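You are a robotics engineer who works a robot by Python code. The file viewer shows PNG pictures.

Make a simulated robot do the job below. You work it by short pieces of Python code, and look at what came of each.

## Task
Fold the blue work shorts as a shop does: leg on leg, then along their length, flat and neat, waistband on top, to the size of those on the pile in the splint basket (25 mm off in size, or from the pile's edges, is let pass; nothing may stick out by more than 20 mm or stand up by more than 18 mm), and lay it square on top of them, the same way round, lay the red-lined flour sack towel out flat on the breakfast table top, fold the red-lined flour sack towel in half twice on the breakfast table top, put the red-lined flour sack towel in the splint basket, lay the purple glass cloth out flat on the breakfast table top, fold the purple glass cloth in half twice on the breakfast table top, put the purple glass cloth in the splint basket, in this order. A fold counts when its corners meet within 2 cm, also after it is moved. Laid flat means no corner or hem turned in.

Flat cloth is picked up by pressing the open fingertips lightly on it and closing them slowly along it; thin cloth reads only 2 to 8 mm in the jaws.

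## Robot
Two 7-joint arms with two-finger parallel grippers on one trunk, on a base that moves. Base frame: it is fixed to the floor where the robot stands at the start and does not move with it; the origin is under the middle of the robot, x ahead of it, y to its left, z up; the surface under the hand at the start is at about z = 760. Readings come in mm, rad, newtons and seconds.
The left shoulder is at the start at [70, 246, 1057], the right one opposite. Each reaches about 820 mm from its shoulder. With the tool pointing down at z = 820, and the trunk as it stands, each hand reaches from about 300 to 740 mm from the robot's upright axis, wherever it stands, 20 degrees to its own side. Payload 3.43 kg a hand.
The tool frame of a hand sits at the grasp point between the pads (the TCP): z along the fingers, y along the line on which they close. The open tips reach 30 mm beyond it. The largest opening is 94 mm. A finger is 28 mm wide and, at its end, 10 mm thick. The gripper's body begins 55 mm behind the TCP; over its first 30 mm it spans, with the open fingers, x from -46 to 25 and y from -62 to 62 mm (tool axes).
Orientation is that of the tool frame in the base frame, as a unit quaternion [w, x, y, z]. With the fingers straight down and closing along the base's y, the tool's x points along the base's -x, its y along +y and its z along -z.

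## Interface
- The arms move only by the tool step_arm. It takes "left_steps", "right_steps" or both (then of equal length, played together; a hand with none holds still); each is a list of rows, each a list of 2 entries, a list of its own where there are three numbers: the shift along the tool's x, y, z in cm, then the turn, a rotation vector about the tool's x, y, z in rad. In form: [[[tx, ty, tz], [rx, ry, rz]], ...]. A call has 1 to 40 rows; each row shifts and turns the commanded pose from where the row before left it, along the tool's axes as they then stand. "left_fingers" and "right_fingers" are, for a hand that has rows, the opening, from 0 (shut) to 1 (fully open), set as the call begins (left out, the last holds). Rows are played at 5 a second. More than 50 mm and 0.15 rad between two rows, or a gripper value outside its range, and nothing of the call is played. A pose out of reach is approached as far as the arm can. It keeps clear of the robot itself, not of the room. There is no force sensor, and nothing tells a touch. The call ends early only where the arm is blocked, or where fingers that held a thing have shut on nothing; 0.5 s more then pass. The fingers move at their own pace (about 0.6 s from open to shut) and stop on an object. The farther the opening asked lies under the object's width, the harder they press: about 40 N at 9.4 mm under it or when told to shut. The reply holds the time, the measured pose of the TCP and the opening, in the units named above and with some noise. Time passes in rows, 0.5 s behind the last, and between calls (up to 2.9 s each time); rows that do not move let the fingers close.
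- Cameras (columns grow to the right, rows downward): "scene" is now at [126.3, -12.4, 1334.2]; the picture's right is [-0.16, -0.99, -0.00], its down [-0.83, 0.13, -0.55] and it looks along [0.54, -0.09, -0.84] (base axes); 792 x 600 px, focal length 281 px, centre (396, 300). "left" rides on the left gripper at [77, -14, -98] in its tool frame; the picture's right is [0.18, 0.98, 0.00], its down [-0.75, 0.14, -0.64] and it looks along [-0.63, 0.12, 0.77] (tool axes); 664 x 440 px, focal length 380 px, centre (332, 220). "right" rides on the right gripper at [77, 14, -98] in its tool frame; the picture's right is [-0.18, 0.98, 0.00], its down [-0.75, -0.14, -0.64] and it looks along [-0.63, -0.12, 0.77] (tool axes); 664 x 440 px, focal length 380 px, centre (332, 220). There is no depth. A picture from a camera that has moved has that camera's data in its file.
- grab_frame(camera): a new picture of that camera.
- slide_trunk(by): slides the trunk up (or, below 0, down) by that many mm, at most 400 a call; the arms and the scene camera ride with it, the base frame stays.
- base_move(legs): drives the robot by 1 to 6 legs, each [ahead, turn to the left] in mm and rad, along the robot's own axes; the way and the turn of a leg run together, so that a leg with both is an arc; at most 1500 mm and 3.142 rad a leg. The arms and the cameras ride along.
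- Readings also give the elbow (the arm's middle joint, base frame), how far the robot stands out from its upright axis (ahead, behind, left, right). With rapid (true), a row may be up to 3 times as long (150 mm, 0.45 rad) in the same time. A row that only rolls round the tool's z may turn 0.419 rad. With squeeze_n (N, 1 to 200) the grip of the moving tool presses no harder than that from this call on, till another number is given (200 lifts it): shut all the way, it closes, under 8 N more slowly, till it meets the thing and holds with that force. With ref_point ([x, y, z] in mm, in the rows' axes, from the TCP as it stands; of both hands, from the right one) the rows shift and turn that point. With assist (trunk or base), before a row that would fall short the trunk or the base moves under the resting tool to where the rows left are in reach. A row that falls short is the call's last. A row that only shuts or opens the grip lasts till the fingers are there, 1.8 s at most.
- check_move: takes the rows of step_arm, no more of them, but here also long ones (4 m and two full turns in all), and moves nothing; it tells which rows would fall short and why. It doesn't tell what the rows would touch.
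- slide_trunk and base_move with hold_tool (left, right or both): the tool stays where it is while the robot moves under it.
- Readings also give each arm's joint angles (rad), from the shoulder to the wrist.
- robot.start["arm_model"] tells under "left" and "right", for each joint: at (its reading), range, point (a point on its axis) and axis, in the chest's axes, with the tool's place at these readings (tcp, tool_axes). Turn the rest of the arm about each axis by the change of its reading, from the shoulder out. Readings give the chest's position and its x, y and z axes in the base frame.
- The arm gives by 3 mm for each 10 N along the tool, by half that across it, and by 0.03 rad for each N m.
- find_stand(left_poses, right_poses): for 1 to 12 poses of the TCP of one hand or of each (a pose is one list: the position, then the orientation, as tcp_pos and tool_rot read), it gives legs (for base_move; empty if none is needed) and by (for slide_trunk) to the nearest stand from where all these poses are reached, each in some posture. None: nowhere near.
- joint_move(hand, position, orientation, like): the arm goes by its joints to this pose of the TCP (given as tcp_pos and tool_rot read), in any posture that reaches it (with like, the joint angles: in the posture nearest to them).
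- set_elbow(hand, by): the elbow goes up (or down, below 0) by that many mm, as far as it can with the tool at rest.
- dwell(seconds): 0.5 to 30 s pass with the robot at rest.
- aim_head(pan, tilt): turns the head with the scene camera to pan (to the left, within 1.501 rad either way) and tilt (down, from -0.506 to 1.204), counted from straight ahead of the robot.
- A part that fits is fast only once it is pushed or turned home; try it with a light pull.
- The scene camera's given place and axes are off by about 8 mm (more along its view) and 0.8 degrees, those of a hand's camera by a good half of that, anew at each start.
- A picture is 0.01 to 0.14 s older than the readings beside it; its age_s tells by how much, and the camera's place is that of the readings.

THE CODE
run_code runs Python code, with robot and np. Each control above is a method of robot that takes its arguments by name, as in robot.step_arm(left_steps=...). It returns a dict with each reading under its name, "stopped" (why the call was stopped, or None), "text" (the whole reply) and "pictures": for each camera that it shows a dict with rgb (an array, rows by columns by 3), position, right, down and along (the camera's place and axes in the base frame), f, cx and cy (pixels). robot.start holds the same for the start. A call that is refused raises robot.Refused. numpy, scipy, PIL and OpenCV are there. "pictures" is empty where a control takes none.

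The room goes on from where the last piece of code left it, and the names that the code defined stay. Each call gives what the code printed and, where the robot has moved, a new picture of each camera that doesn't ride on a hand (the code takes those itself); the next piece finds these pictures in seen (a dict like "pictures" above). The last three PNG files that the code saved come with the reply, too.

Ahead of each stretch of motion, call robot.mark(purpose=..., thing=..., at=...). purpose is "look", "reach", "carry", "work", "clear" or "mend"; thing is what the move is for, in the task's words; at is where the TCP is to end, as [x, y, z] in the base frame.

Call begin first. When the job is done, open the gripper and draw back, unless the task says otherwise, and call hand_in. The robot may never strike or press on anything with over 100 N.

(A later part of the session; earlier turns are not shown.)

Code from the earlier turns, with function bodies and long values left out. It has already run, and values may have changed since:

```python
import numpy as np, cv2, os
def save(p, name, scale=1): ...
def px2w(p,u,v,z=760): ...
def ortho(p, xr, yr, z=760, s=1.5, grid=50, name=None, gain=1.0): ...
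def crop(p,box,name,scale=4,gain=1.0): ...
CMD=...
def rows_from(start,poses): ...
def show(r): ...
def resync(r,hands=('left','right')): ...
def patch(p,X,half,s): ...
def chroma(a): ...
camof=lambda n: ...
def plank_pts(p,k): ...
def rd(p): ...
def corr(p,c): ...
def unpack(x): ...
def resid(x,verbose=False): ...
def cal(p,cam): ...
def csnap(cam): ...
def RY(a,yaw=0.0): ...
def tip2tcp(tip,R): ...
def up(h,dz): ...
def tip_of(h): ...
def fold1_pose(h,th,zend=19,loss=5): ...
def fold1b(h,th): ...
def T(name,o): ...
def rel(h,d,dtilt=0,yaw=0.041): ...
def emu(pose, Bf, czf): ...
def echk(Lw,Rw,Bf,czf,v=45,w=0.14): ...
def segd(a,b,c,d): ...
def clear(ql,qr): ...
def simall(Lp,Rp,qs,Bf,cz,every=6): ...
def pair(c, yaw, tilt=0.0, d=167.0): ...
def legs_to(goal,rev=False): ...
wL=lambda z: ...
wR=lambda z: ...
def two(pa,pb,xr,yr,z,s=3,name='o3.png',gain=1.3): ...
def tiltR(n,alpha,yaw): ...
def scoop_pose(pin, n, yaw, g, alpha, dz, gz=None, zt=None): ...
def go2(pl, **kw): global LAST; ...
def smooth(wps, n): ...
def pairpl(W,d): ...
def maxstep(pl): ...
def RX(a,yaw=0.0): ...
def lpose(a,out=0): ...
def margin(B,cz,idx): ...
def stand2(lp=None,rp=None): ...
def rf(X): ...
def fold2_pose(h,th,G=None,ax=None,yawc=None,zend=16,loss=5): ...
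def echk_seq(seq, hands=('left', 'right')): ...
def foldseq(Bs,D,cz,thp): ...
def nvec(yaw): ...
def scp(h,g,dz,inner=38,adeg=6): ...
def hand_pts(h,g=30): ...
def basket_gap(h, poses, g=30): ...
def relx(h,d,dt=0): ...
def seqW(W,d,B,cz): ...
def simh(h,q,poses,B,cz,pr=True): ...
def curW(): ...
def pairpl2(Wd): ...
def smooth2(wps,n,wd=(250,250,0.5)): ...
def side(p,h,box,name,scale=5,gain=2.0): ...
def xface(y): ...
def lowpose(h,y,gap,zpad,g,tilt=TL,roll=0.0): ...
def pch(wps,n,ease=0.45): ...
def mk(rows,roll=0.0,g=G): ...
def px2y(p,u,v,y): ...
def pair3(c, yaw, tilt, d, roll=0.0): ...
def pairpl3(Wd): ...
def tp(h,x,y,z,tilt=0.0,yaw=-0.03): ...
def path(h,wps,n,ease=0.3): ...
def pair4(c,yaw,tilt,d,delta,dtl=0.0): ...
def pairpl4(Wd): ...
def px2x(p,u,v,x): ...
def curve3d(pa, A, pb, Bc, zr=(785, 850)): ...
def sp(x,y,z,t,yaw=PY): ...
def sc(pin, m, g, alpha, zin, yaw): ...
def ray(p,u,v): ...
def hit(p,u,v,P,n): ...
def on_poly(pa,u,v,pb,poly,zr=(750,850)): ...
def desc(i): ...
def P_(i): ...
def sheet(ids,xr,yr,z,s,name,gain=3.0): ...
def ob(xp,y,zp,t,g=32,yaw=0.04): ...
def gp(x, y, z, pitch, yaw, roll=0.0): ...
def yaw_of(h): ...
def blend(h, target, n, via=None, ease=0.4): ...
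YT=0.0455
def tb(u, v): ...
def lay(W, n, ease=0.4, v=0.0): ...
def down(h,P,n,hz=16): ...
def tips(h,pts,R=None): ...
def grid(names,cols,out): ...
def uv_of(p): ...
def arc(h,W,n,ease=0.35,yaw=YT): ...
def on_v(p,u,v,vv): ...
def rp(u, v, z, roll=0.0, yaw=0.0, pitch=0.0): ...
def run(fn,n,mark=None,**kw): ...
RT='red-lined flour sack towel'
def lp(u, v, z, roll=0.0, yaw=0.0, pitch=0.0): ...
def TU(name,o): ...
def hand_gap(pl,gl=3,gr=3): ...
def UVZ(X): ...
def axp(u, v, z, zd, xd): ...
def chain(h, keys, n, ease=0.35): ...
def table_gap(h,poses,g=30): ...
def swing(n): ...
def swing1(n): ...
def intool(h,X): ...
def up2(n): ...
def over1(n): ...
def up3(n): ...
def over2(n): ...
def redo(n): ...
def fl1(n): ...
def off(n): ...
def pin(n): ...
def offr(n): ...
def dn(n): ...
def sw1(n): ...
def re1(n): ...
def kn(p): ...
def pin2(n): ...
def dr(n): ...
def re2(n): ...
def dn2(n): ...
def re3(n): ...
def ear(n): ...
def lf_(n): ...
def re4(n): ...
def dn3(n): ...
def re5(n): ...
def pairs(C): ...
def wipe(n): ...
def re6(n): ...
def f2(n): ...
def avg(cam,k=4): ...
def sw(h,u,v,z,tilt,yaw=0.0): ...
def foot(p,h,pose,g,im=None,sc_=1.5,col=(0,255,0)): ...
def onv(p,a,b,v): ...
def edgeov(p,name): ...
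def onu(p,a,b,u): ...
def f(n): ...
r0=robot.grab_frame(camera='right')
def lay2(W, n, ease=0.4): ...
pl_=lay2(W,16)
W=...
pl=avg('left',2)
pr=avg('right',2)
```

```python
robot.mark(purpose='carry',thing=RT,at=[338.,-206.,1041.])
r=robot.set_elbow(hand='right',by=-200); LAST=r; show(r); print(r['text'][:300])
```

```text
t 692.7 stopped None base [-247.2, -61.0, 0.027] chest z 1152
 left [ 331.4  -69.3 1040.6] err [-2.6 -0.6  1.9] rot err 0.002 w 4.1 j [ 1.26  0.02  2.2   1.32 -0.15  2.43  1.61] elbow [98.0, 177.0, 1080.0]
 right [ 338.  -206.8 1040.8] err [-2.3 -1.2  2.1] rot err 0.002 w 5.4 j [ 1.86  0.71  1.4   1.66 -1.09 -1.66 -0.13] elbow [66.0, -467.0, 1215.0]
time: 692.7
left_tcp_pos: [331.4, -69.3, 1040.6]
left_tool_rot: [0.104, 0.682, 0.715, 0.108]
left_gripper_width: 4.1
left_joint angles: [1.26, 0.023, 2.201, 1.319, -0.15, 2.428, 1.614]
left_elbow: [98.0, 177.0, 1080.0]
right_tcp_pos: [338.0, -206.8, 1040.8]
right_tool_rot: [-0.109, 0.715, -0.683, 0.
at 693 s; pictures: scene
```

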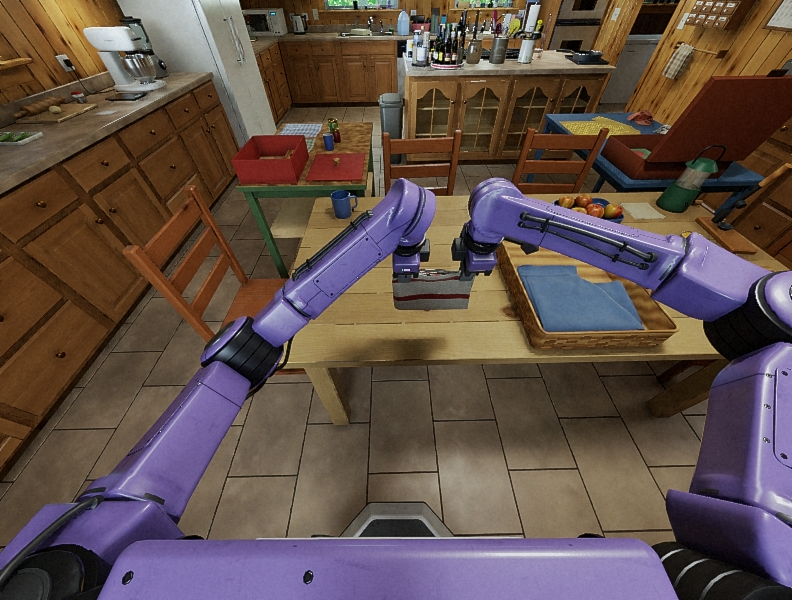

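```python
for bx in (90,120,150,180):
    seq=[]
    for (x,z,t) in ((730,1010,-0.35),(845,960,-0.5),(850,878,-0.5),(800,820,-0.5),(735,777,-0.5),(700,850,-0.5)):
        a,b=pair((x,-630,z),0.048,t,137); seq.append(({'left':a,'right':b},(bx,-620,0.048),1152))
    print(bx,echk_seq(seq)[:400])
print(legs_to((135,-615,0.048)))
```

```text
90 every row is in reach
120 every row is in reach
150 every row is in reach
180 every row is in reach
[[0.0, -0.9938867234705322], [673.0474277493378, 0.0], [0.0, 1.014886723470532]]
at 693 s; pictures: scene
```

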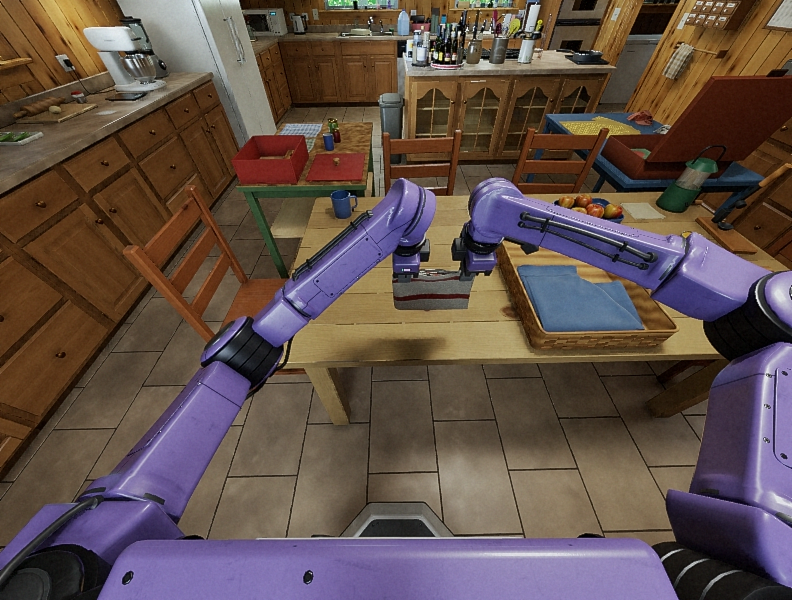

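```python
robot.mark(purpose='carry',thing=RT,at=[700.,-735.,1041.])
L=legs_to((115,-600,0.048)); print(L)
r=robot.base_move(legs=L); LAST=r; resync(r); show(r)
ps=avg('scene',6); save(ps,'s.png',1.5)
pl=avg('left',2); pr=avg('right',2); save(pl,'l.png',1.2); save(pr,'r.png',1.2)
```

```text
[[0.0, -1.00612072362062], [649.3919001650698, 0.0], [0.0, 1.0271207236206195]]
t 701.9 stopped None base [110.2, -591.8, 0.061] chest z 1152
 left [ 684.8 -581.4 1040.4] err [0. 0. 0.] rot err 0.000 w 4.1 j [ 1.26  0.02  2.2   1.32 -0.15  2.43  1.62] elbow [445.0, -342.0, 1081.0]
 right [ 695.4 -717.9 1039.9] err [0. 0. 0.] rot err 0.000 w 4.8 j [ 1.86  0.72  1.4   1.66 -1.09 -1.66 -0.14] elbow [431.0, -986.0, 1216.0]
at 703 s; pictures: scene, s.png, l.png, r.png
```

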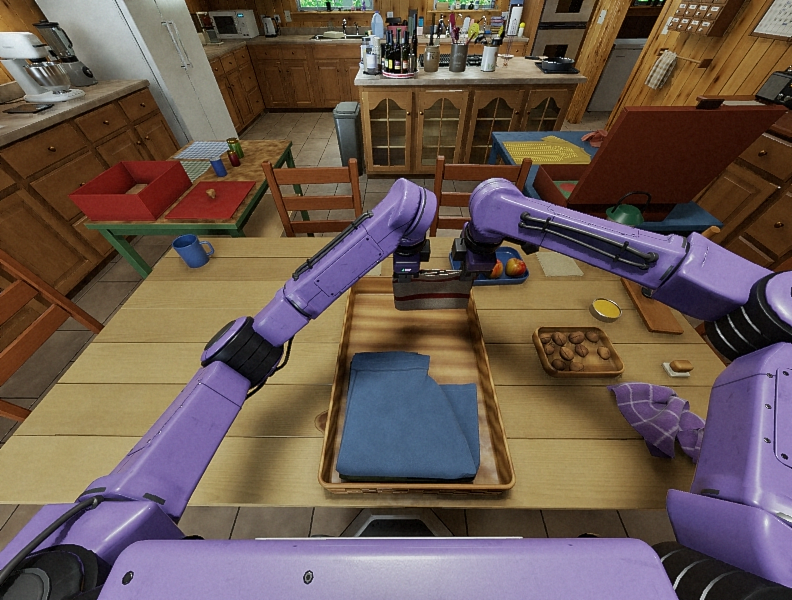

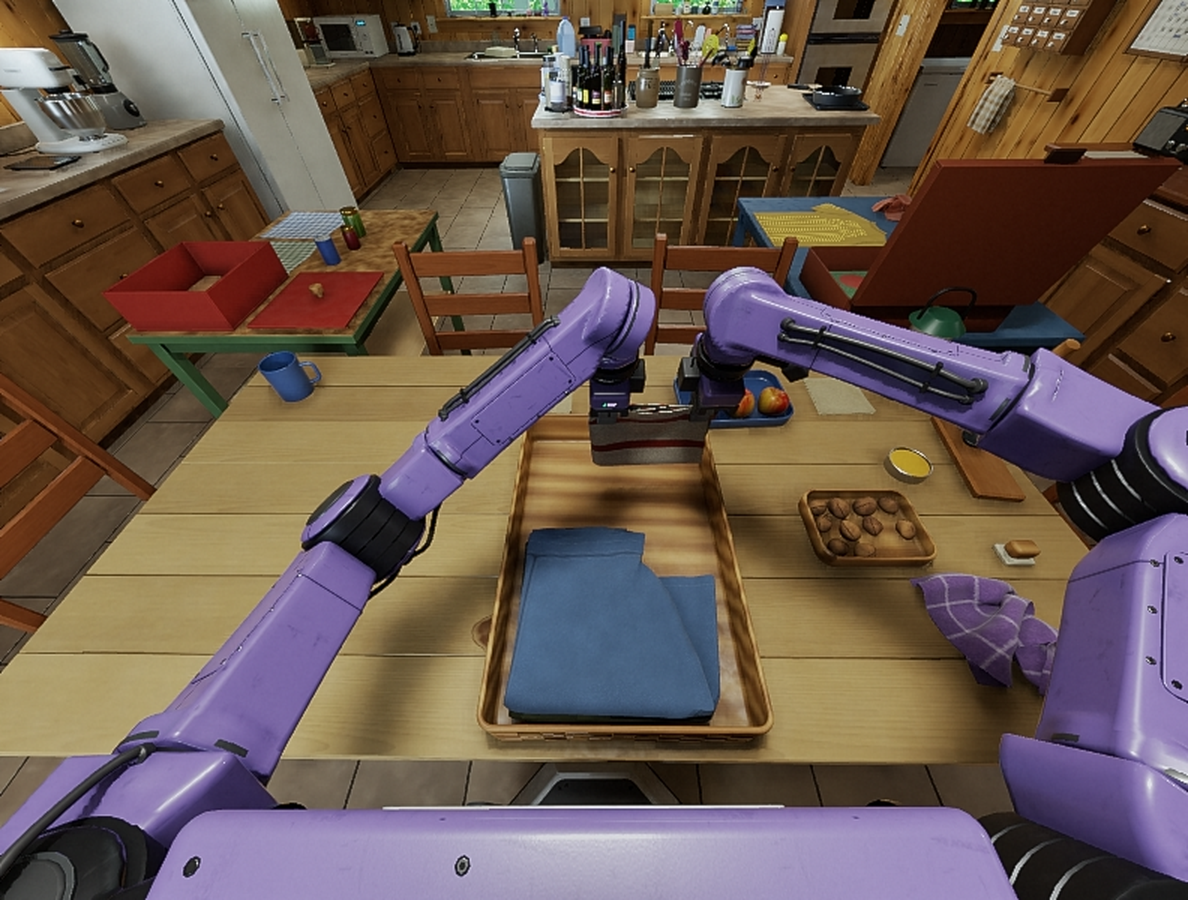

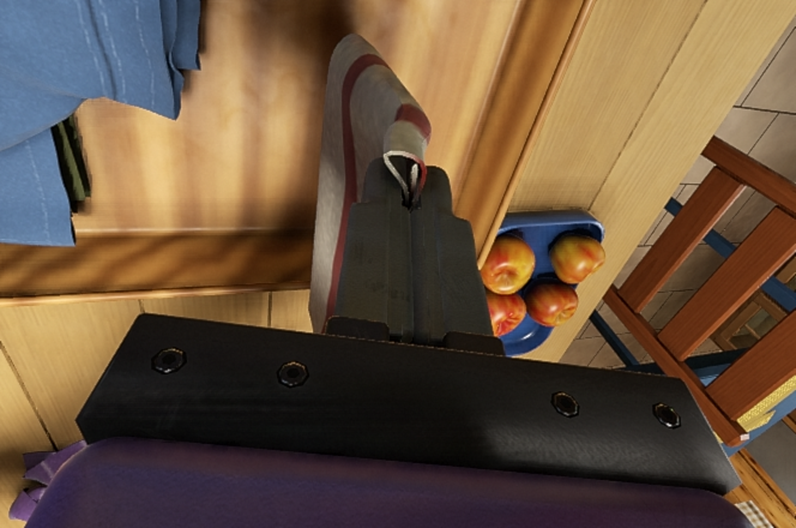

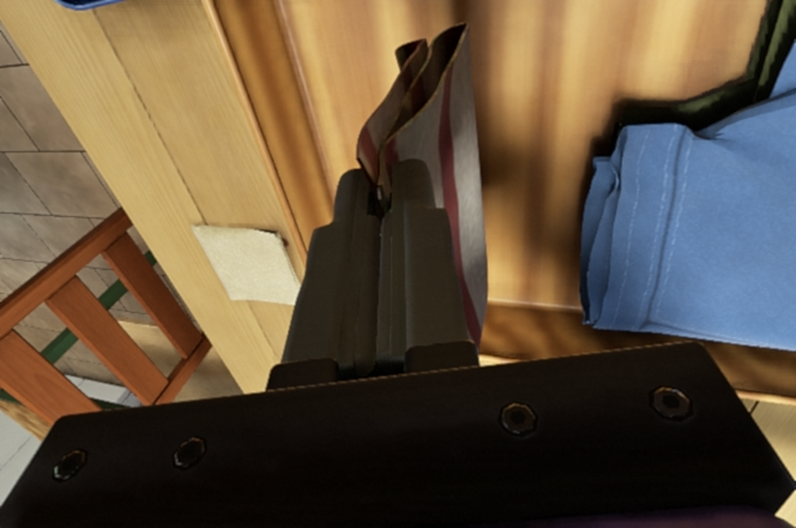

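```python
ortho(ps,(560,960),(-860,-360),z=764,s=2,name='a.png',gain=1.3)
ortho(pl,(560,960),(-860,-360),z=764,s=2,name='b.png',gain=1.2)
ortho(pr,(560,960),(-860,-360),z=764,s=2,name='c.png',gain=1.2)
for nm,p,a,b,z in (('shorts end L',pr,487,268,806),('shorts end R',pr,496,131,806),('shorts end',pr,484,205,806),('sh end left cam',pl,165,57,806),('far rim r',pr,180,20,848),('far rim r',pr,252,205,848),('far rim l',pl,485,10,848),('far rim l',pl,402,215,848)):
    print(nm,np.round(px2w(p,a,b,z)))
```

```text
shorts end L [ 612. -454.  806.]
shorts end R [ 629. -625.  806.]
shorts end [ 627. -544.  806.]
sh end left cam [ 627. -619.  806.]
far rim r [ 876. -733.  848.]
far rim r [ 865. -547.  848.]
far rim l [ 862. -529.  848.]
far rim l [ 875. -743.  848.]
at 703 s; pictures: a.png, b.png, c.png
```

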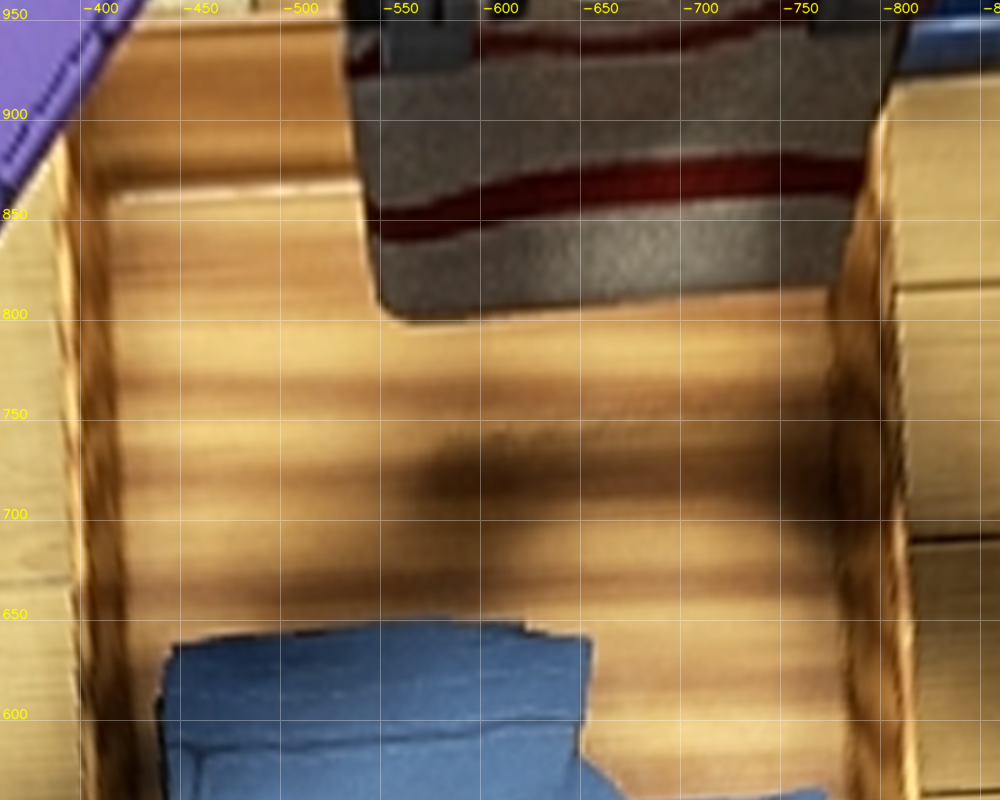

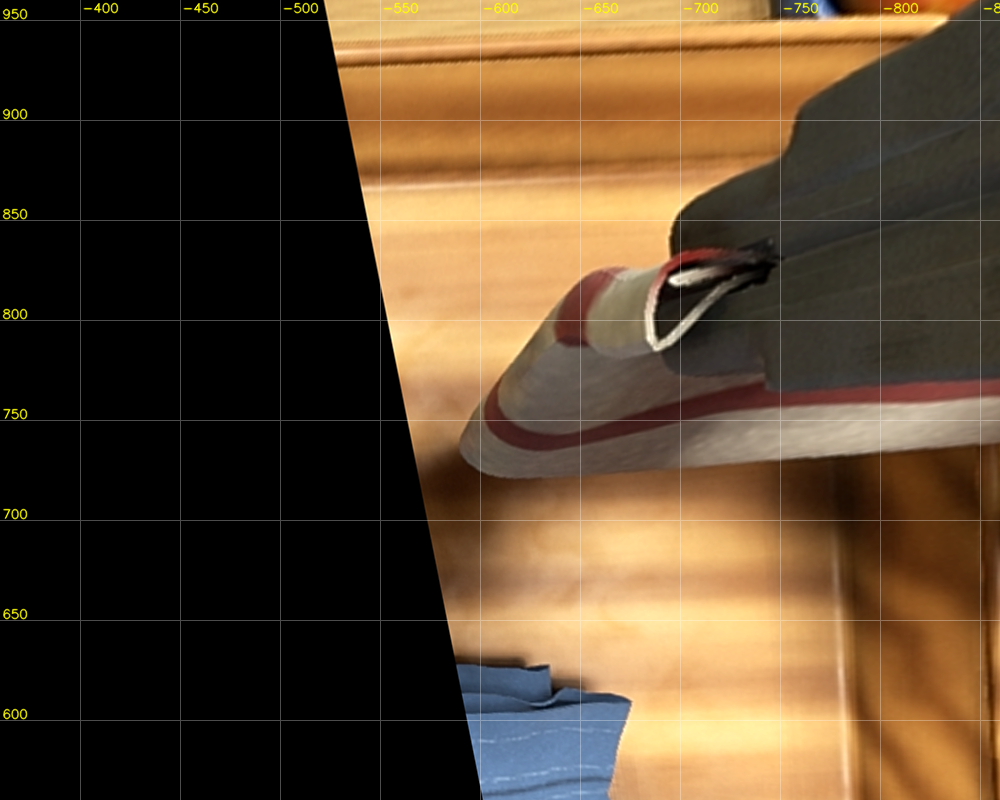

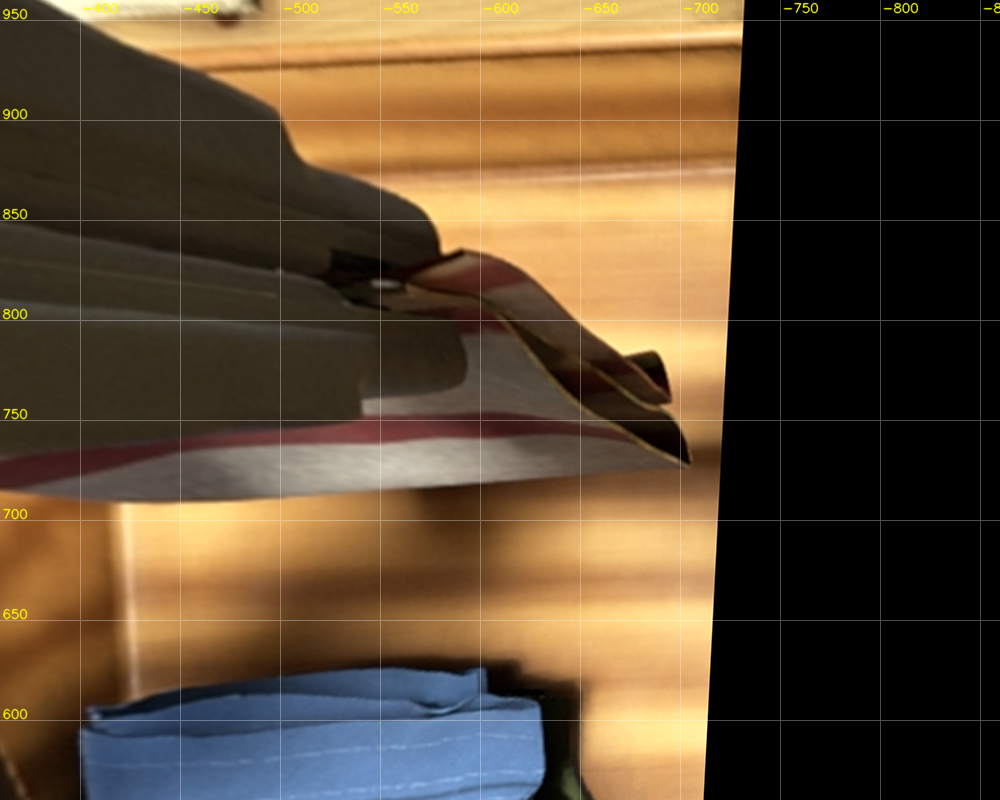

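```python
print(np.round(tip_of('left'),1),np.round(tip_of('right'),1))
def bk(x,z,tilt,y0=-594,d=137):
    return pair((x,y0+(x-780)*0.048,z),0.048,tilt,d)
def two(keys,n,ease=0.35):
    return {'left':chain('left',[(t,p[0]) for t,p in keys],n,ease),'right':chain('right',[(t,p[1]) for t,p in keys],n,ease)}
K=[(0.25,bk(775,975,-0.38,-612)),(0.5,bk(836,905,-0.45))]
K=[(0.5,bk(785,972,-0.38,-608)),(1,bk(838,890,-0.45))]
pl_=two(K,10); print(hand_gap(pl_,5,5),[basket_gap(h,pl_[h],5) for h in pl_])
r=run(lambda n:two(K,n),10,('carry',RT,'right'))
pl=avg('left',2); pr=avg('right',2); save(pl,'l.png',1.2); save(pr,'r.png',1.2)
```

```text
[ 693.7 -580.7 1011.8] [ 704.3 -717.1 1011.3]
[45. 45. 45. 45. 45. 45. 45. 45. 45. 45.] [(np.float64(59.4), np.float64(885.4)), (np.float64(59.4), np.float64(885.4))]
10 rows {'left': (22.9, 0.02), 'right': (22.3, 0.02)}
t 705.5 stopped None base [110.2, -591.8, 0.061] chest z 1152
 left [ 822.  -523.7  917.2] err [ 0.3 -0.3  0.2] rot err 0.007 w 4.1 j [ 1.25 -0.08  2.15  0.65  0.19  1.54  1.74] elbow [443.0, -372.0, 1079.0]
 right [ 828.3 -660.1  916.7] err [ 0.   0.2 -0.3] rot err 0.004 w 4.4 j [ 1.57  0.27  1.35  0.96 -1.43 -1.24 -0.42] elbow [481.0, -864.0, 1144.0]
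at 706 s; pictures: scene, l.png, r.png
```

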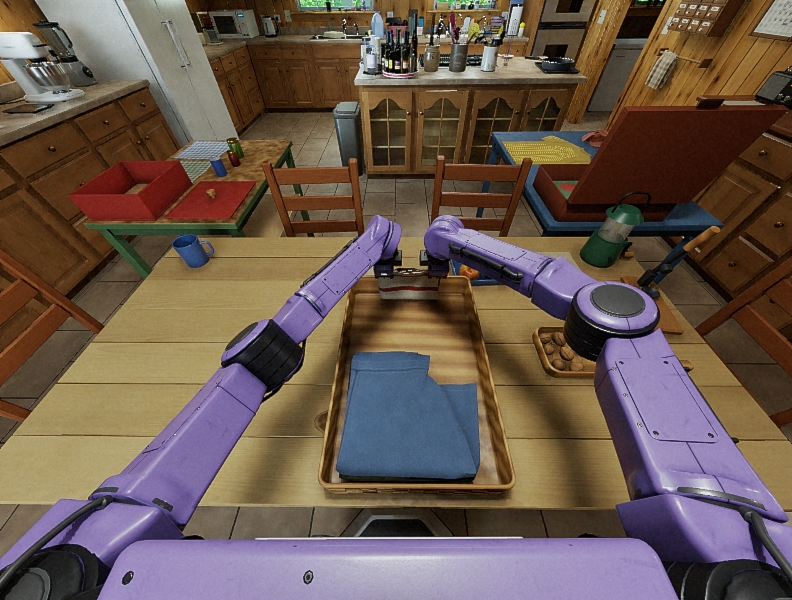

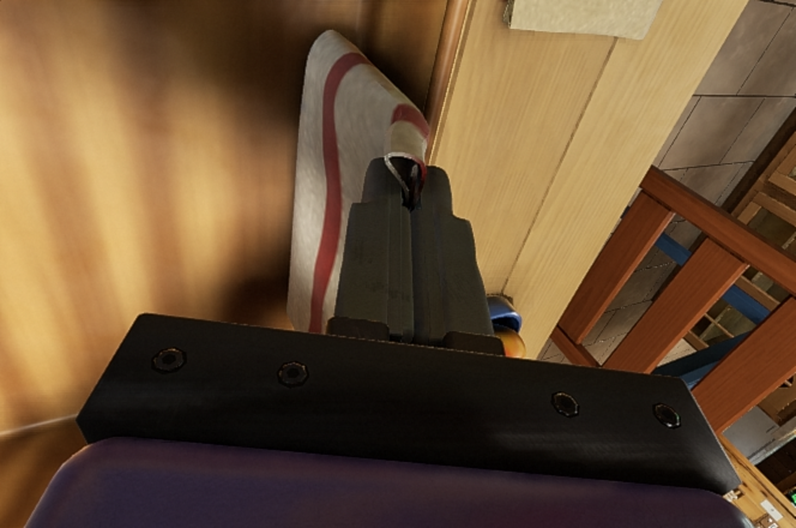

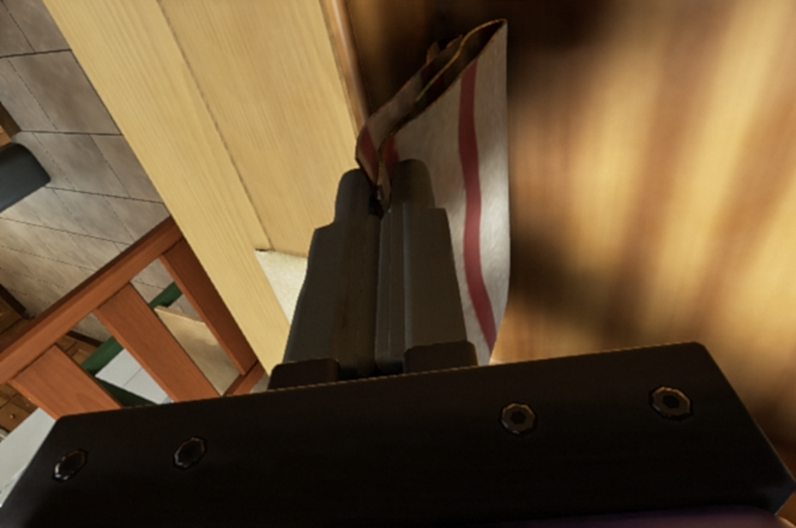

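```python
K=[(0.15,bk(831,873,-0.47)),(0.32,bk(812,857,-0.5)),(0.52,bk(788,836,-0.53)),(0.76,bk(760,808,-0.56)),(1,bk(733,781,-0.58))]
pl_=two(K,12); print(hand_gap(pl_,5,5),[basket_gap(h,pl_[h],5) for h in pl_])
r=run(lambda n:two(K,n),12,('carry',RT,'right'))
pl=avg('left',2); pr=avg('right',2); save(pl,'l.png',1.2); save(pr,'r.png',1.2); ps=avg('scene',4); crop(ps,(330,240,500,380),'a.png',6,1.3)
```

```text
[45. 45. 45. 45. 45. 45. 45. 45. 45. 45. 45. 45.] [(np.float64(9.5), np.float64(775.2)), (np.float64(20.5), np.float64(775.2))]
12 rows {'left': (16.7, 0.016), 'right': (16.7, 0.016)}
t 708.6 stopped None base [110.2, -591.8, 0.061] chest z 1151
 left [ 712.6 -528.5  806.4] err [-0.7  0.1  0.3] rot err 0.004 w 4.1 j [ 0.86  0.25  1.98  1.38 -0.07  1.52  2.15] elbow [386.0, -282.0, 973.0]
 right [ 719.4 -665.4  806.1] err [-0.5  0.1  0. ] rot err 0.006 w 4.4 j [ 1.49  0.49  1.15  1.54 -1.99 -1.09  0.16] elbow [464.0, -929.0, 1117.0]
at 709 s; pictures: scene, l.png, r.png, a.png
```

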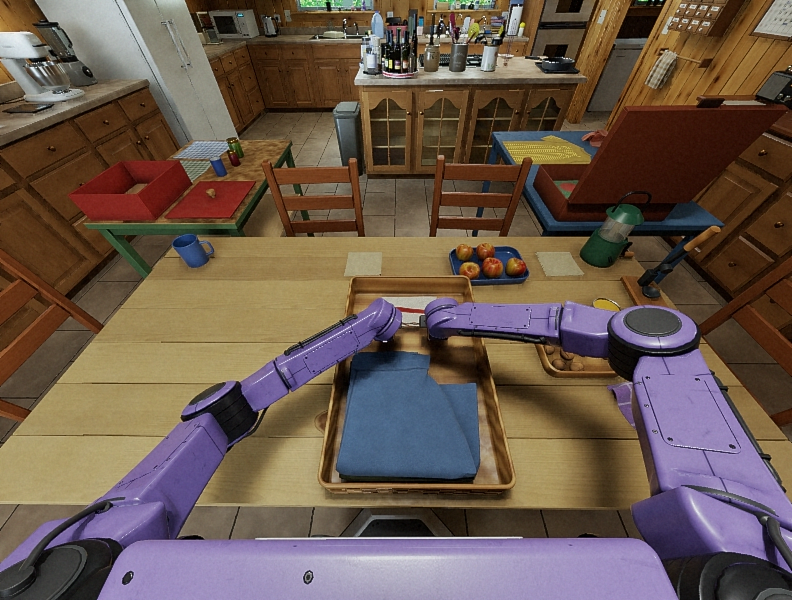

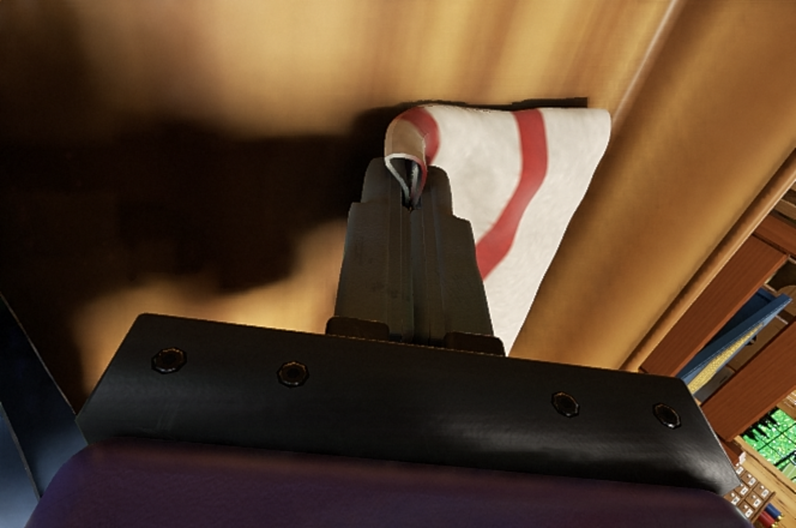

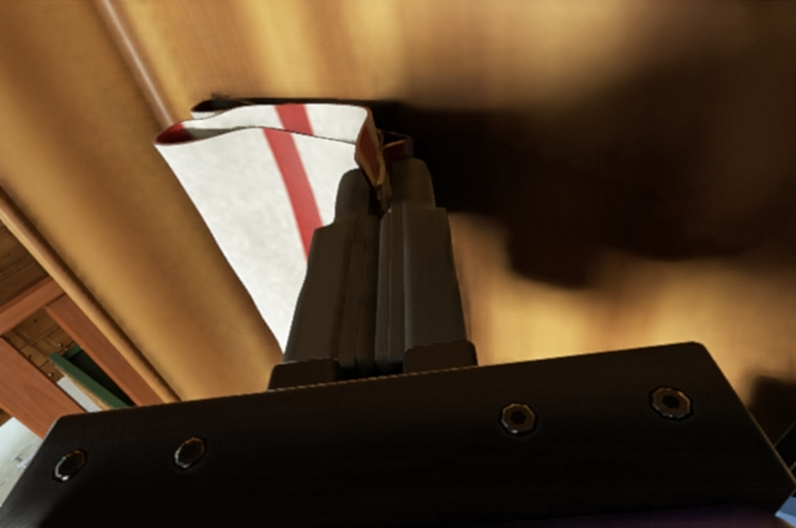

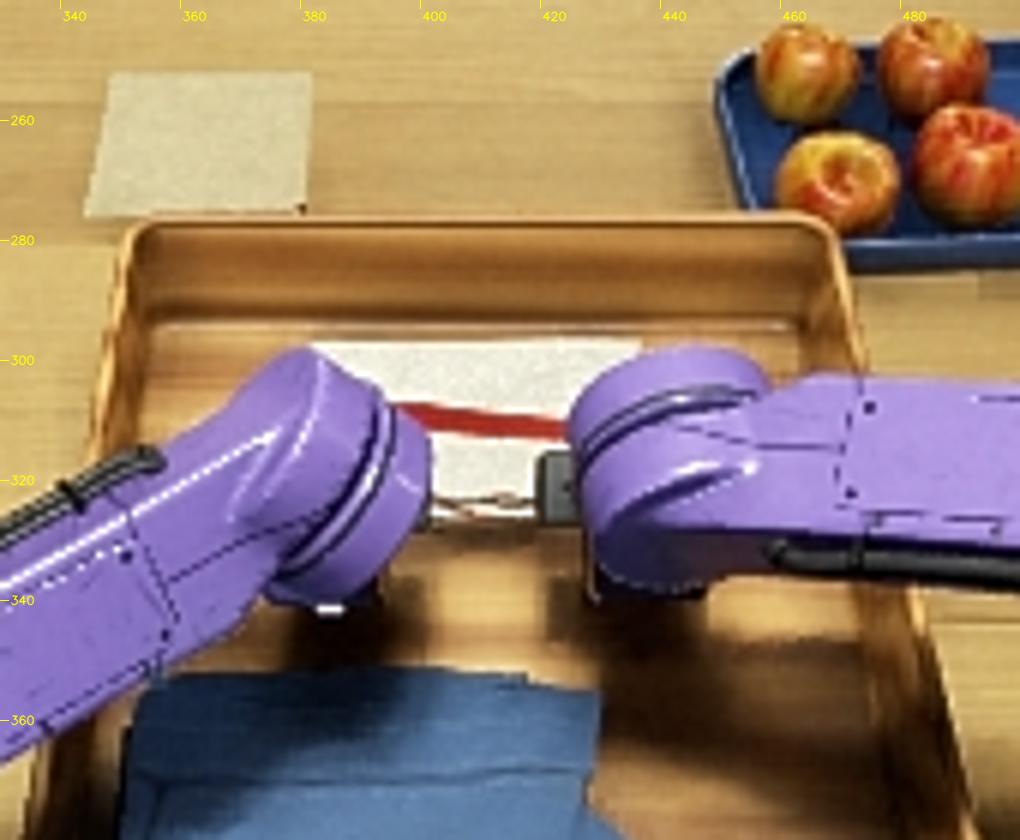

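```python
K=[(0.22,bk(733,781.2,-0.58)),(0.65,bk(712,806,-0.58)),(1,bk(700,835,-0.5))]
pl_=two(K,9); print(hand_gap(pl_,19,19),[basket_gap(h,pl_[h],19) for h in pl_])
r=run(lambda n:two(K,n,0.2),9,('clear',RT,'right'),lf=0.2,rf=0.2)
pl=avg('left',3); pr=avg('right',3); save(pl,'l.png',1.2); save(pr,'r.png',1.5); ps=avg('scene',4); crop(ps,(330,240,500,380),'a.png',6,1.3)
```

```text
[45. 45. 45. 45. 45. 45. 45. 45. 45.] [(np.float64(9.5), np.float64(771.4)), (np.float64(20.5), np.float64(771.4))]
9 rows {'left': (12.2, 0.026), 'right': (12.2, 0.026)}
t 711.2 stopped None base [110.2, -591.8, 0.061] chest z 1151
 left [ 681.3 -529.6  861.5] err [-1.   0.5  0.2] rot err 0.006 w 19.0 j [ 0.93  0.31  1.99  1.57 -0.03  1.78  2.06] elbow [394.0, -263.0, 992.0]
 right [ 688.3 -666.6  861.4] err [-0.6  0.4  0.1] rot err 0.005 w 18.4 j [ 1.61  0.58  1.18  1.72 -1.79 -1.23  0.16] elbow [457.0, -951.0, 1149.0]
at 711 s; pictures: scene, l.png, r.png, a.png
```

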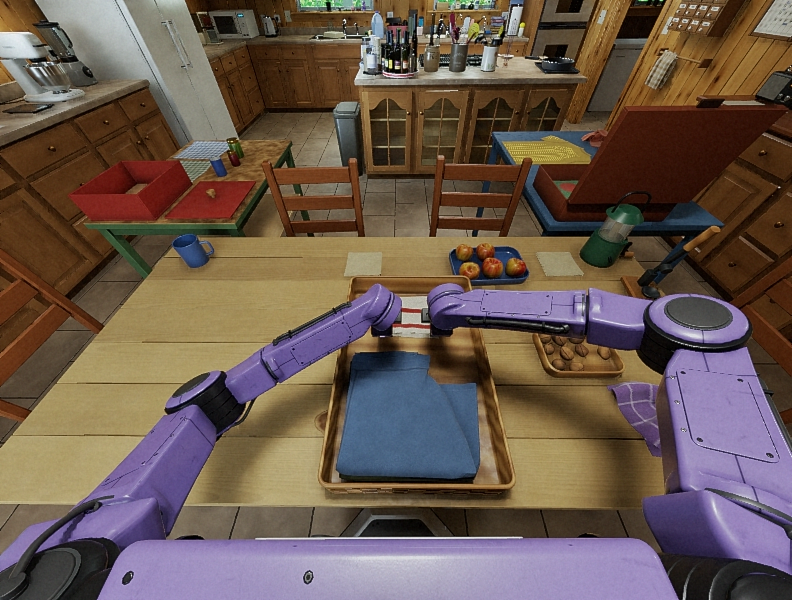

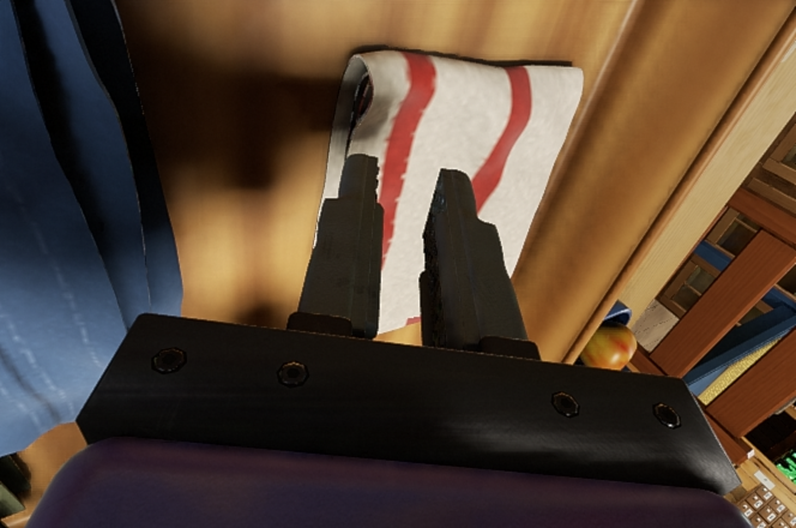

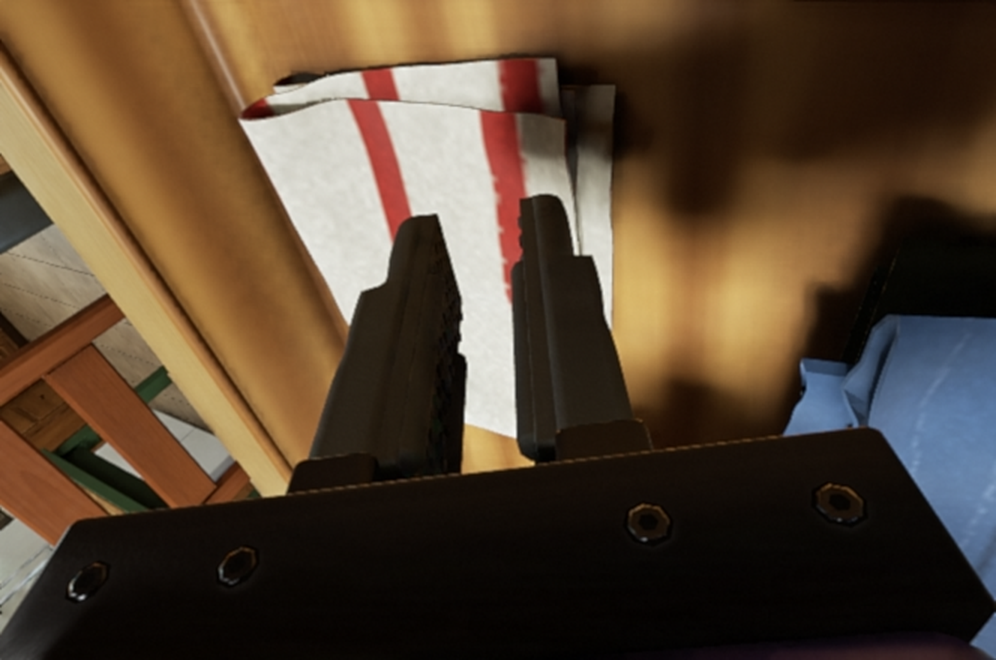

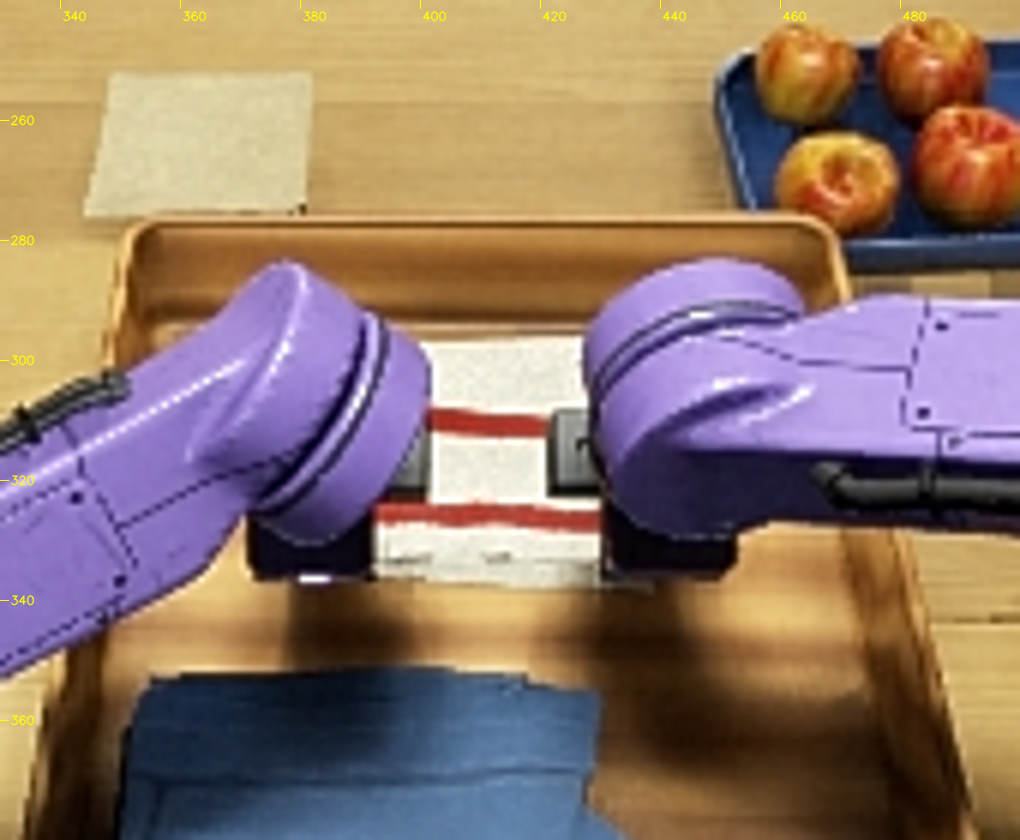

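```python
prA=avg('right',5); crop(prA,(330,20,430,130),'a.png',9,1.8)
for nm,(a,b) in dict(T=(371,39),B=(377,80),Rt=(384,57),Rb=(410,57)).items():
    print(nm,[np.round(px2w(prA,a,b,z)[:2],1) for z in (764,770,776,782)])
```

```text
T [array([ 714.6, -690.7]), array([ 711.7, -692.6]), array([ 708.8, -694.6]), array([ 706. , -696.5])]
B [array([ 713. , -671.5]), array([ 710.2, -674.1]), array([ 707.3, -676.7]), array([ 704.5, -679.3])]
Rt [array([ 708.6, -682.7]), array([ 705.9, -684.9]), array([ 703.2, -687.1]), array([ 700.6, -689.3])]
Rb [array([ 695.8, -683.1]), array([ 693.6, -685.3]), array([ 691.4, -687.5]), array([ 689.2, -689.7])]
at 711 s; pictures: a.png
```

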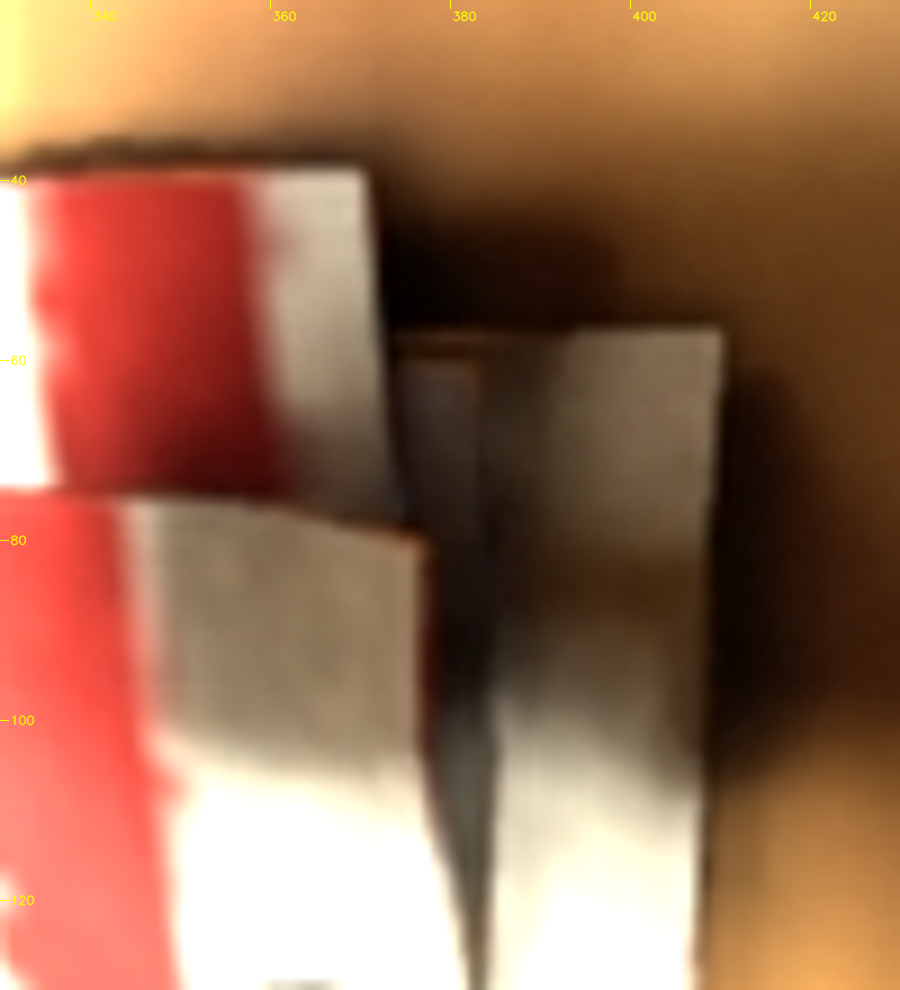

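```python
def f(n):
    return {'left':blend('left',tp('left',735,-525,880,-0.45,0.048),n),'right':blend('right',tp('right',745,-655,845,-0.05,0.048),n)}
pl_=f(6); print(hand_gap(pl_,19,19),[basket_gap(h,pl_[h],19) for h in pl_])
r=run(f,6,('look',RT,'right'))
pl=avg('left',5); pr=avg('right',5); save(pl,'l.png',1.5); save(pr,'r.png',1.5)
```

```text
[44. 43. 42. 40. 39. 38.] [(np.float64(76.9), np.float64(832.4)), (np.float64(79.1), np.float64(828.8))]
6 rows {'left': (12.1, 0.01), 'right': (11.5, 0.09)}
t 712.9 stopped None base [110.2, -591.8, 0.061] chest z 1154
 left [ 721.1 -525.7  907.5] err [-0.9 -0.1  0.5] rot err 0.005 w 19.0 j [1.06 0.24 2.04 1.4  0.08 1.83 1.93] elbow [418.0, -281.0, 1026.0]
 right [ 743.  -654.8  874.5] err [-0.5  0.3 -0.5] rot err 0.006 w 18.4 j [ 1.53  0.26  1.34  0.99 -1.04 -1.57 -0.37] elbow [481.0, -863.0, 1136.0]
at 713 s; pictures: scene, l.png, r.png
```

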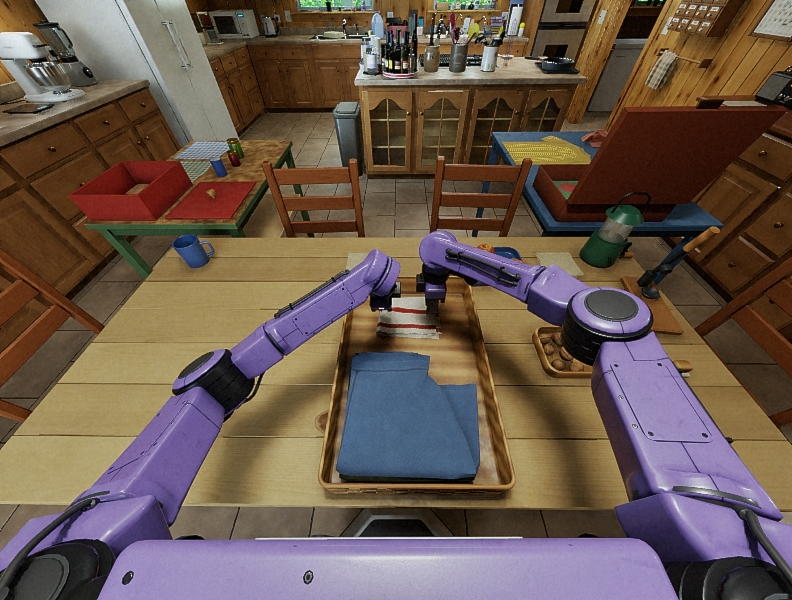

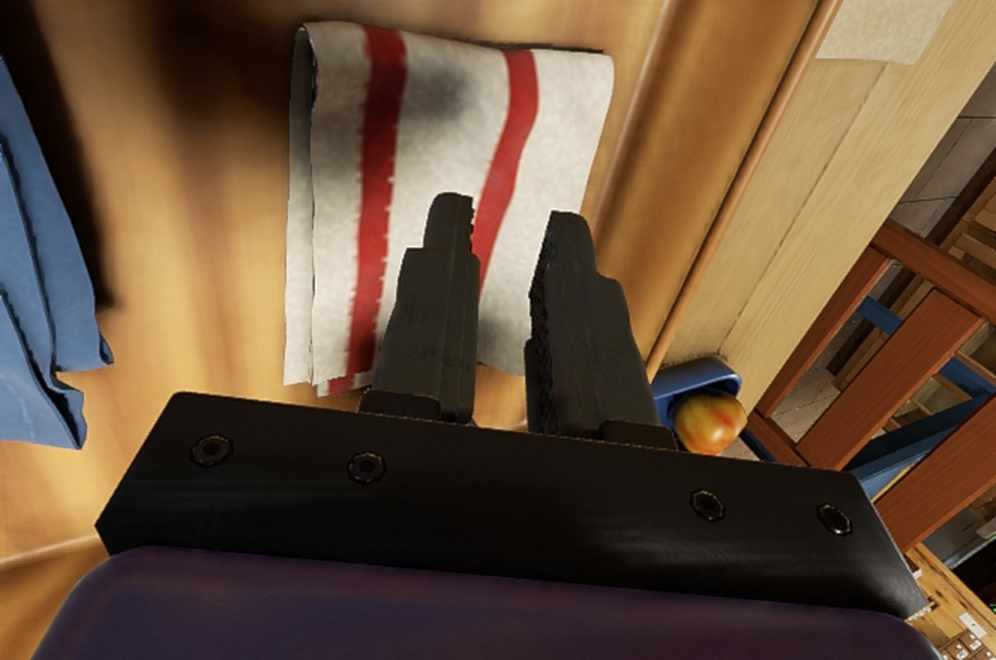

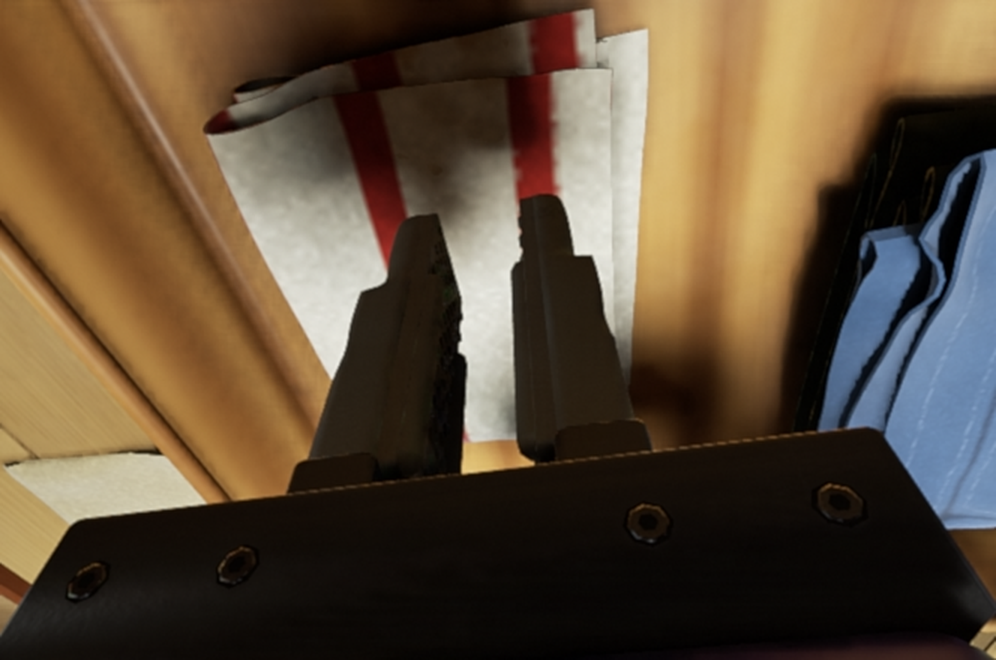

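```python
crop(pl,(175,225,245,275),'a.png',14,1.3); crop(pr,(370,0,450,65),'b.png',12,1.2)
```

```text
at 713 s; pictures: a.png, b.png
```

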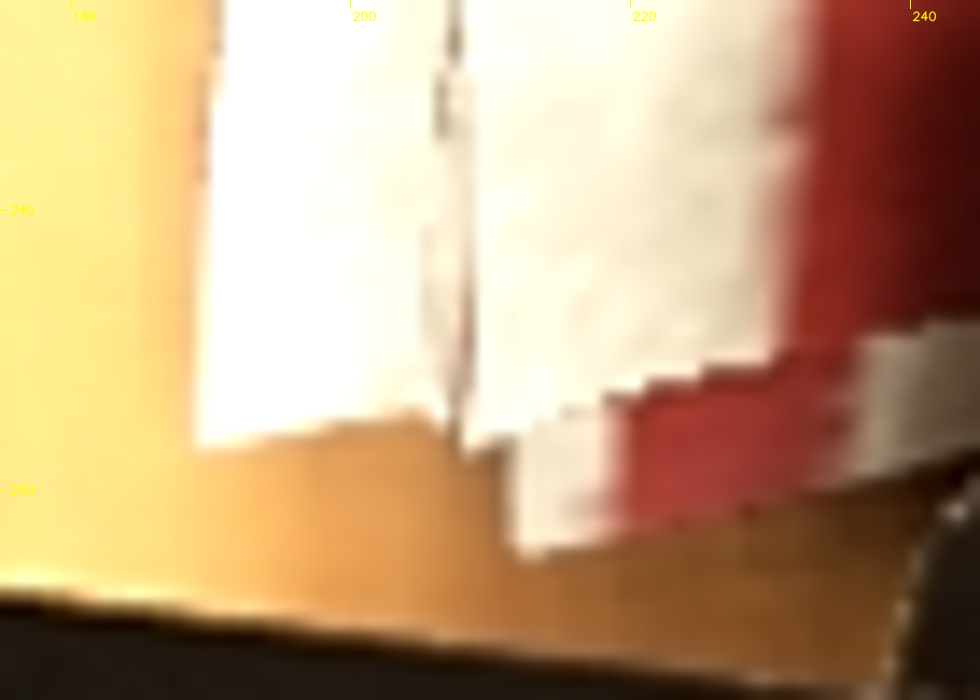

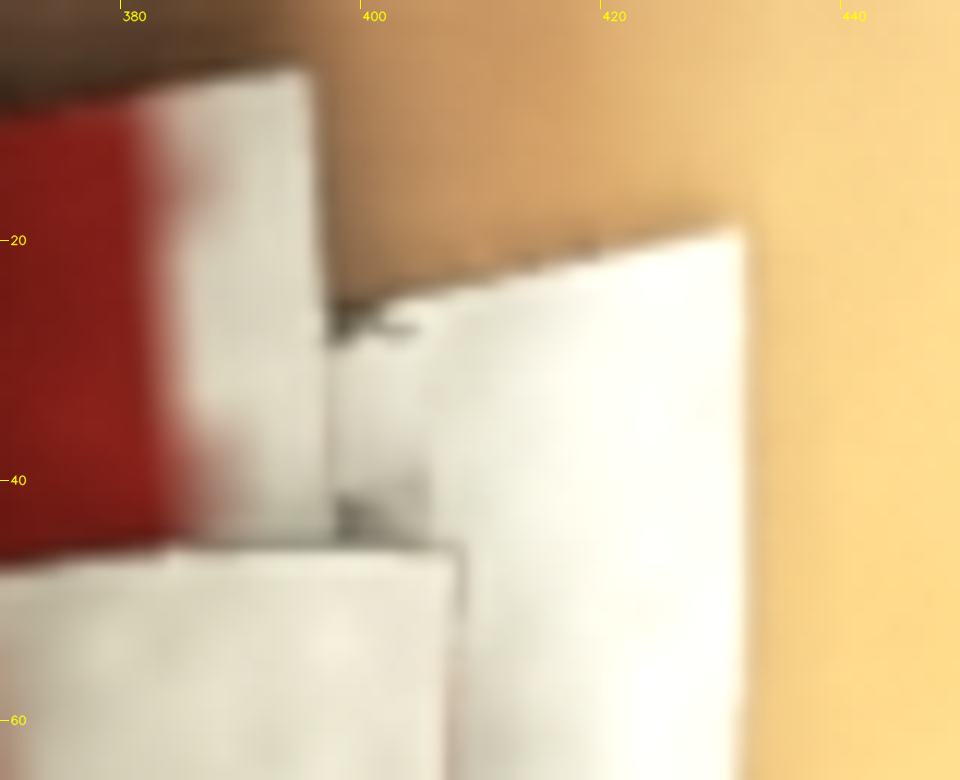

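```python
C={}
C['T']=T('T',[(pl,212,264.8),(pr,396,5.7),(prA,370.5,38.7)])
C['B']=T('B',[(pl,208,257.7),(pr,408.5,45.7),(prA,377.8,80)])
C['Rb']=T('Rb',[(pl,189,257),(pr,432,18.7),(prA,410.3,56.3)])
C['Rt']=T('Rt',[(pl,207,255.8),(pr,405,27.3),(prA,383.3,59.3)])
pairs(C)
print(np.round(px2w(pr,156,62,767),1)); T('upper rib',[(pr,136,86),(prA,159,79)]); T('lower rib',[(pr,155,62),(prA,182,57)])
```

```text
T [ 712.2 -692.6  770.7] [1.2 0.8 0.6]
B [ 707.3 -676.6  776.8] [1.2 0.7 0.8]
Rb [ 695.1 -683.9  766.1] [0.9 0.7 0.3]
Rt [ 708.  -682.8  768.6] [1.6 0.8 1.1]
T [ 410.5 -611.9  770.7]
B [ 406.4 -595.7  776.8]
Rb [ 393.9 -602.5  766.1]
Rt [ 406.8 -601.9  768.6]
{'T-B': 17.9, 'T-Rb': 19.7, 'T-Rt': 10.9, 'B-Rb': 17.8, 'B-Rt': 10.3, 'Rb-Rt': 13.2}
[ 835.  -681.6  767. ]
upper rib [ 832.4 -679.5  797.3] [0.6 0.6]
lower rib [ 828.7 -684.8  779.4] [0.1 0.1]
at 713 s; pictures: none, as the robot has not moved
```

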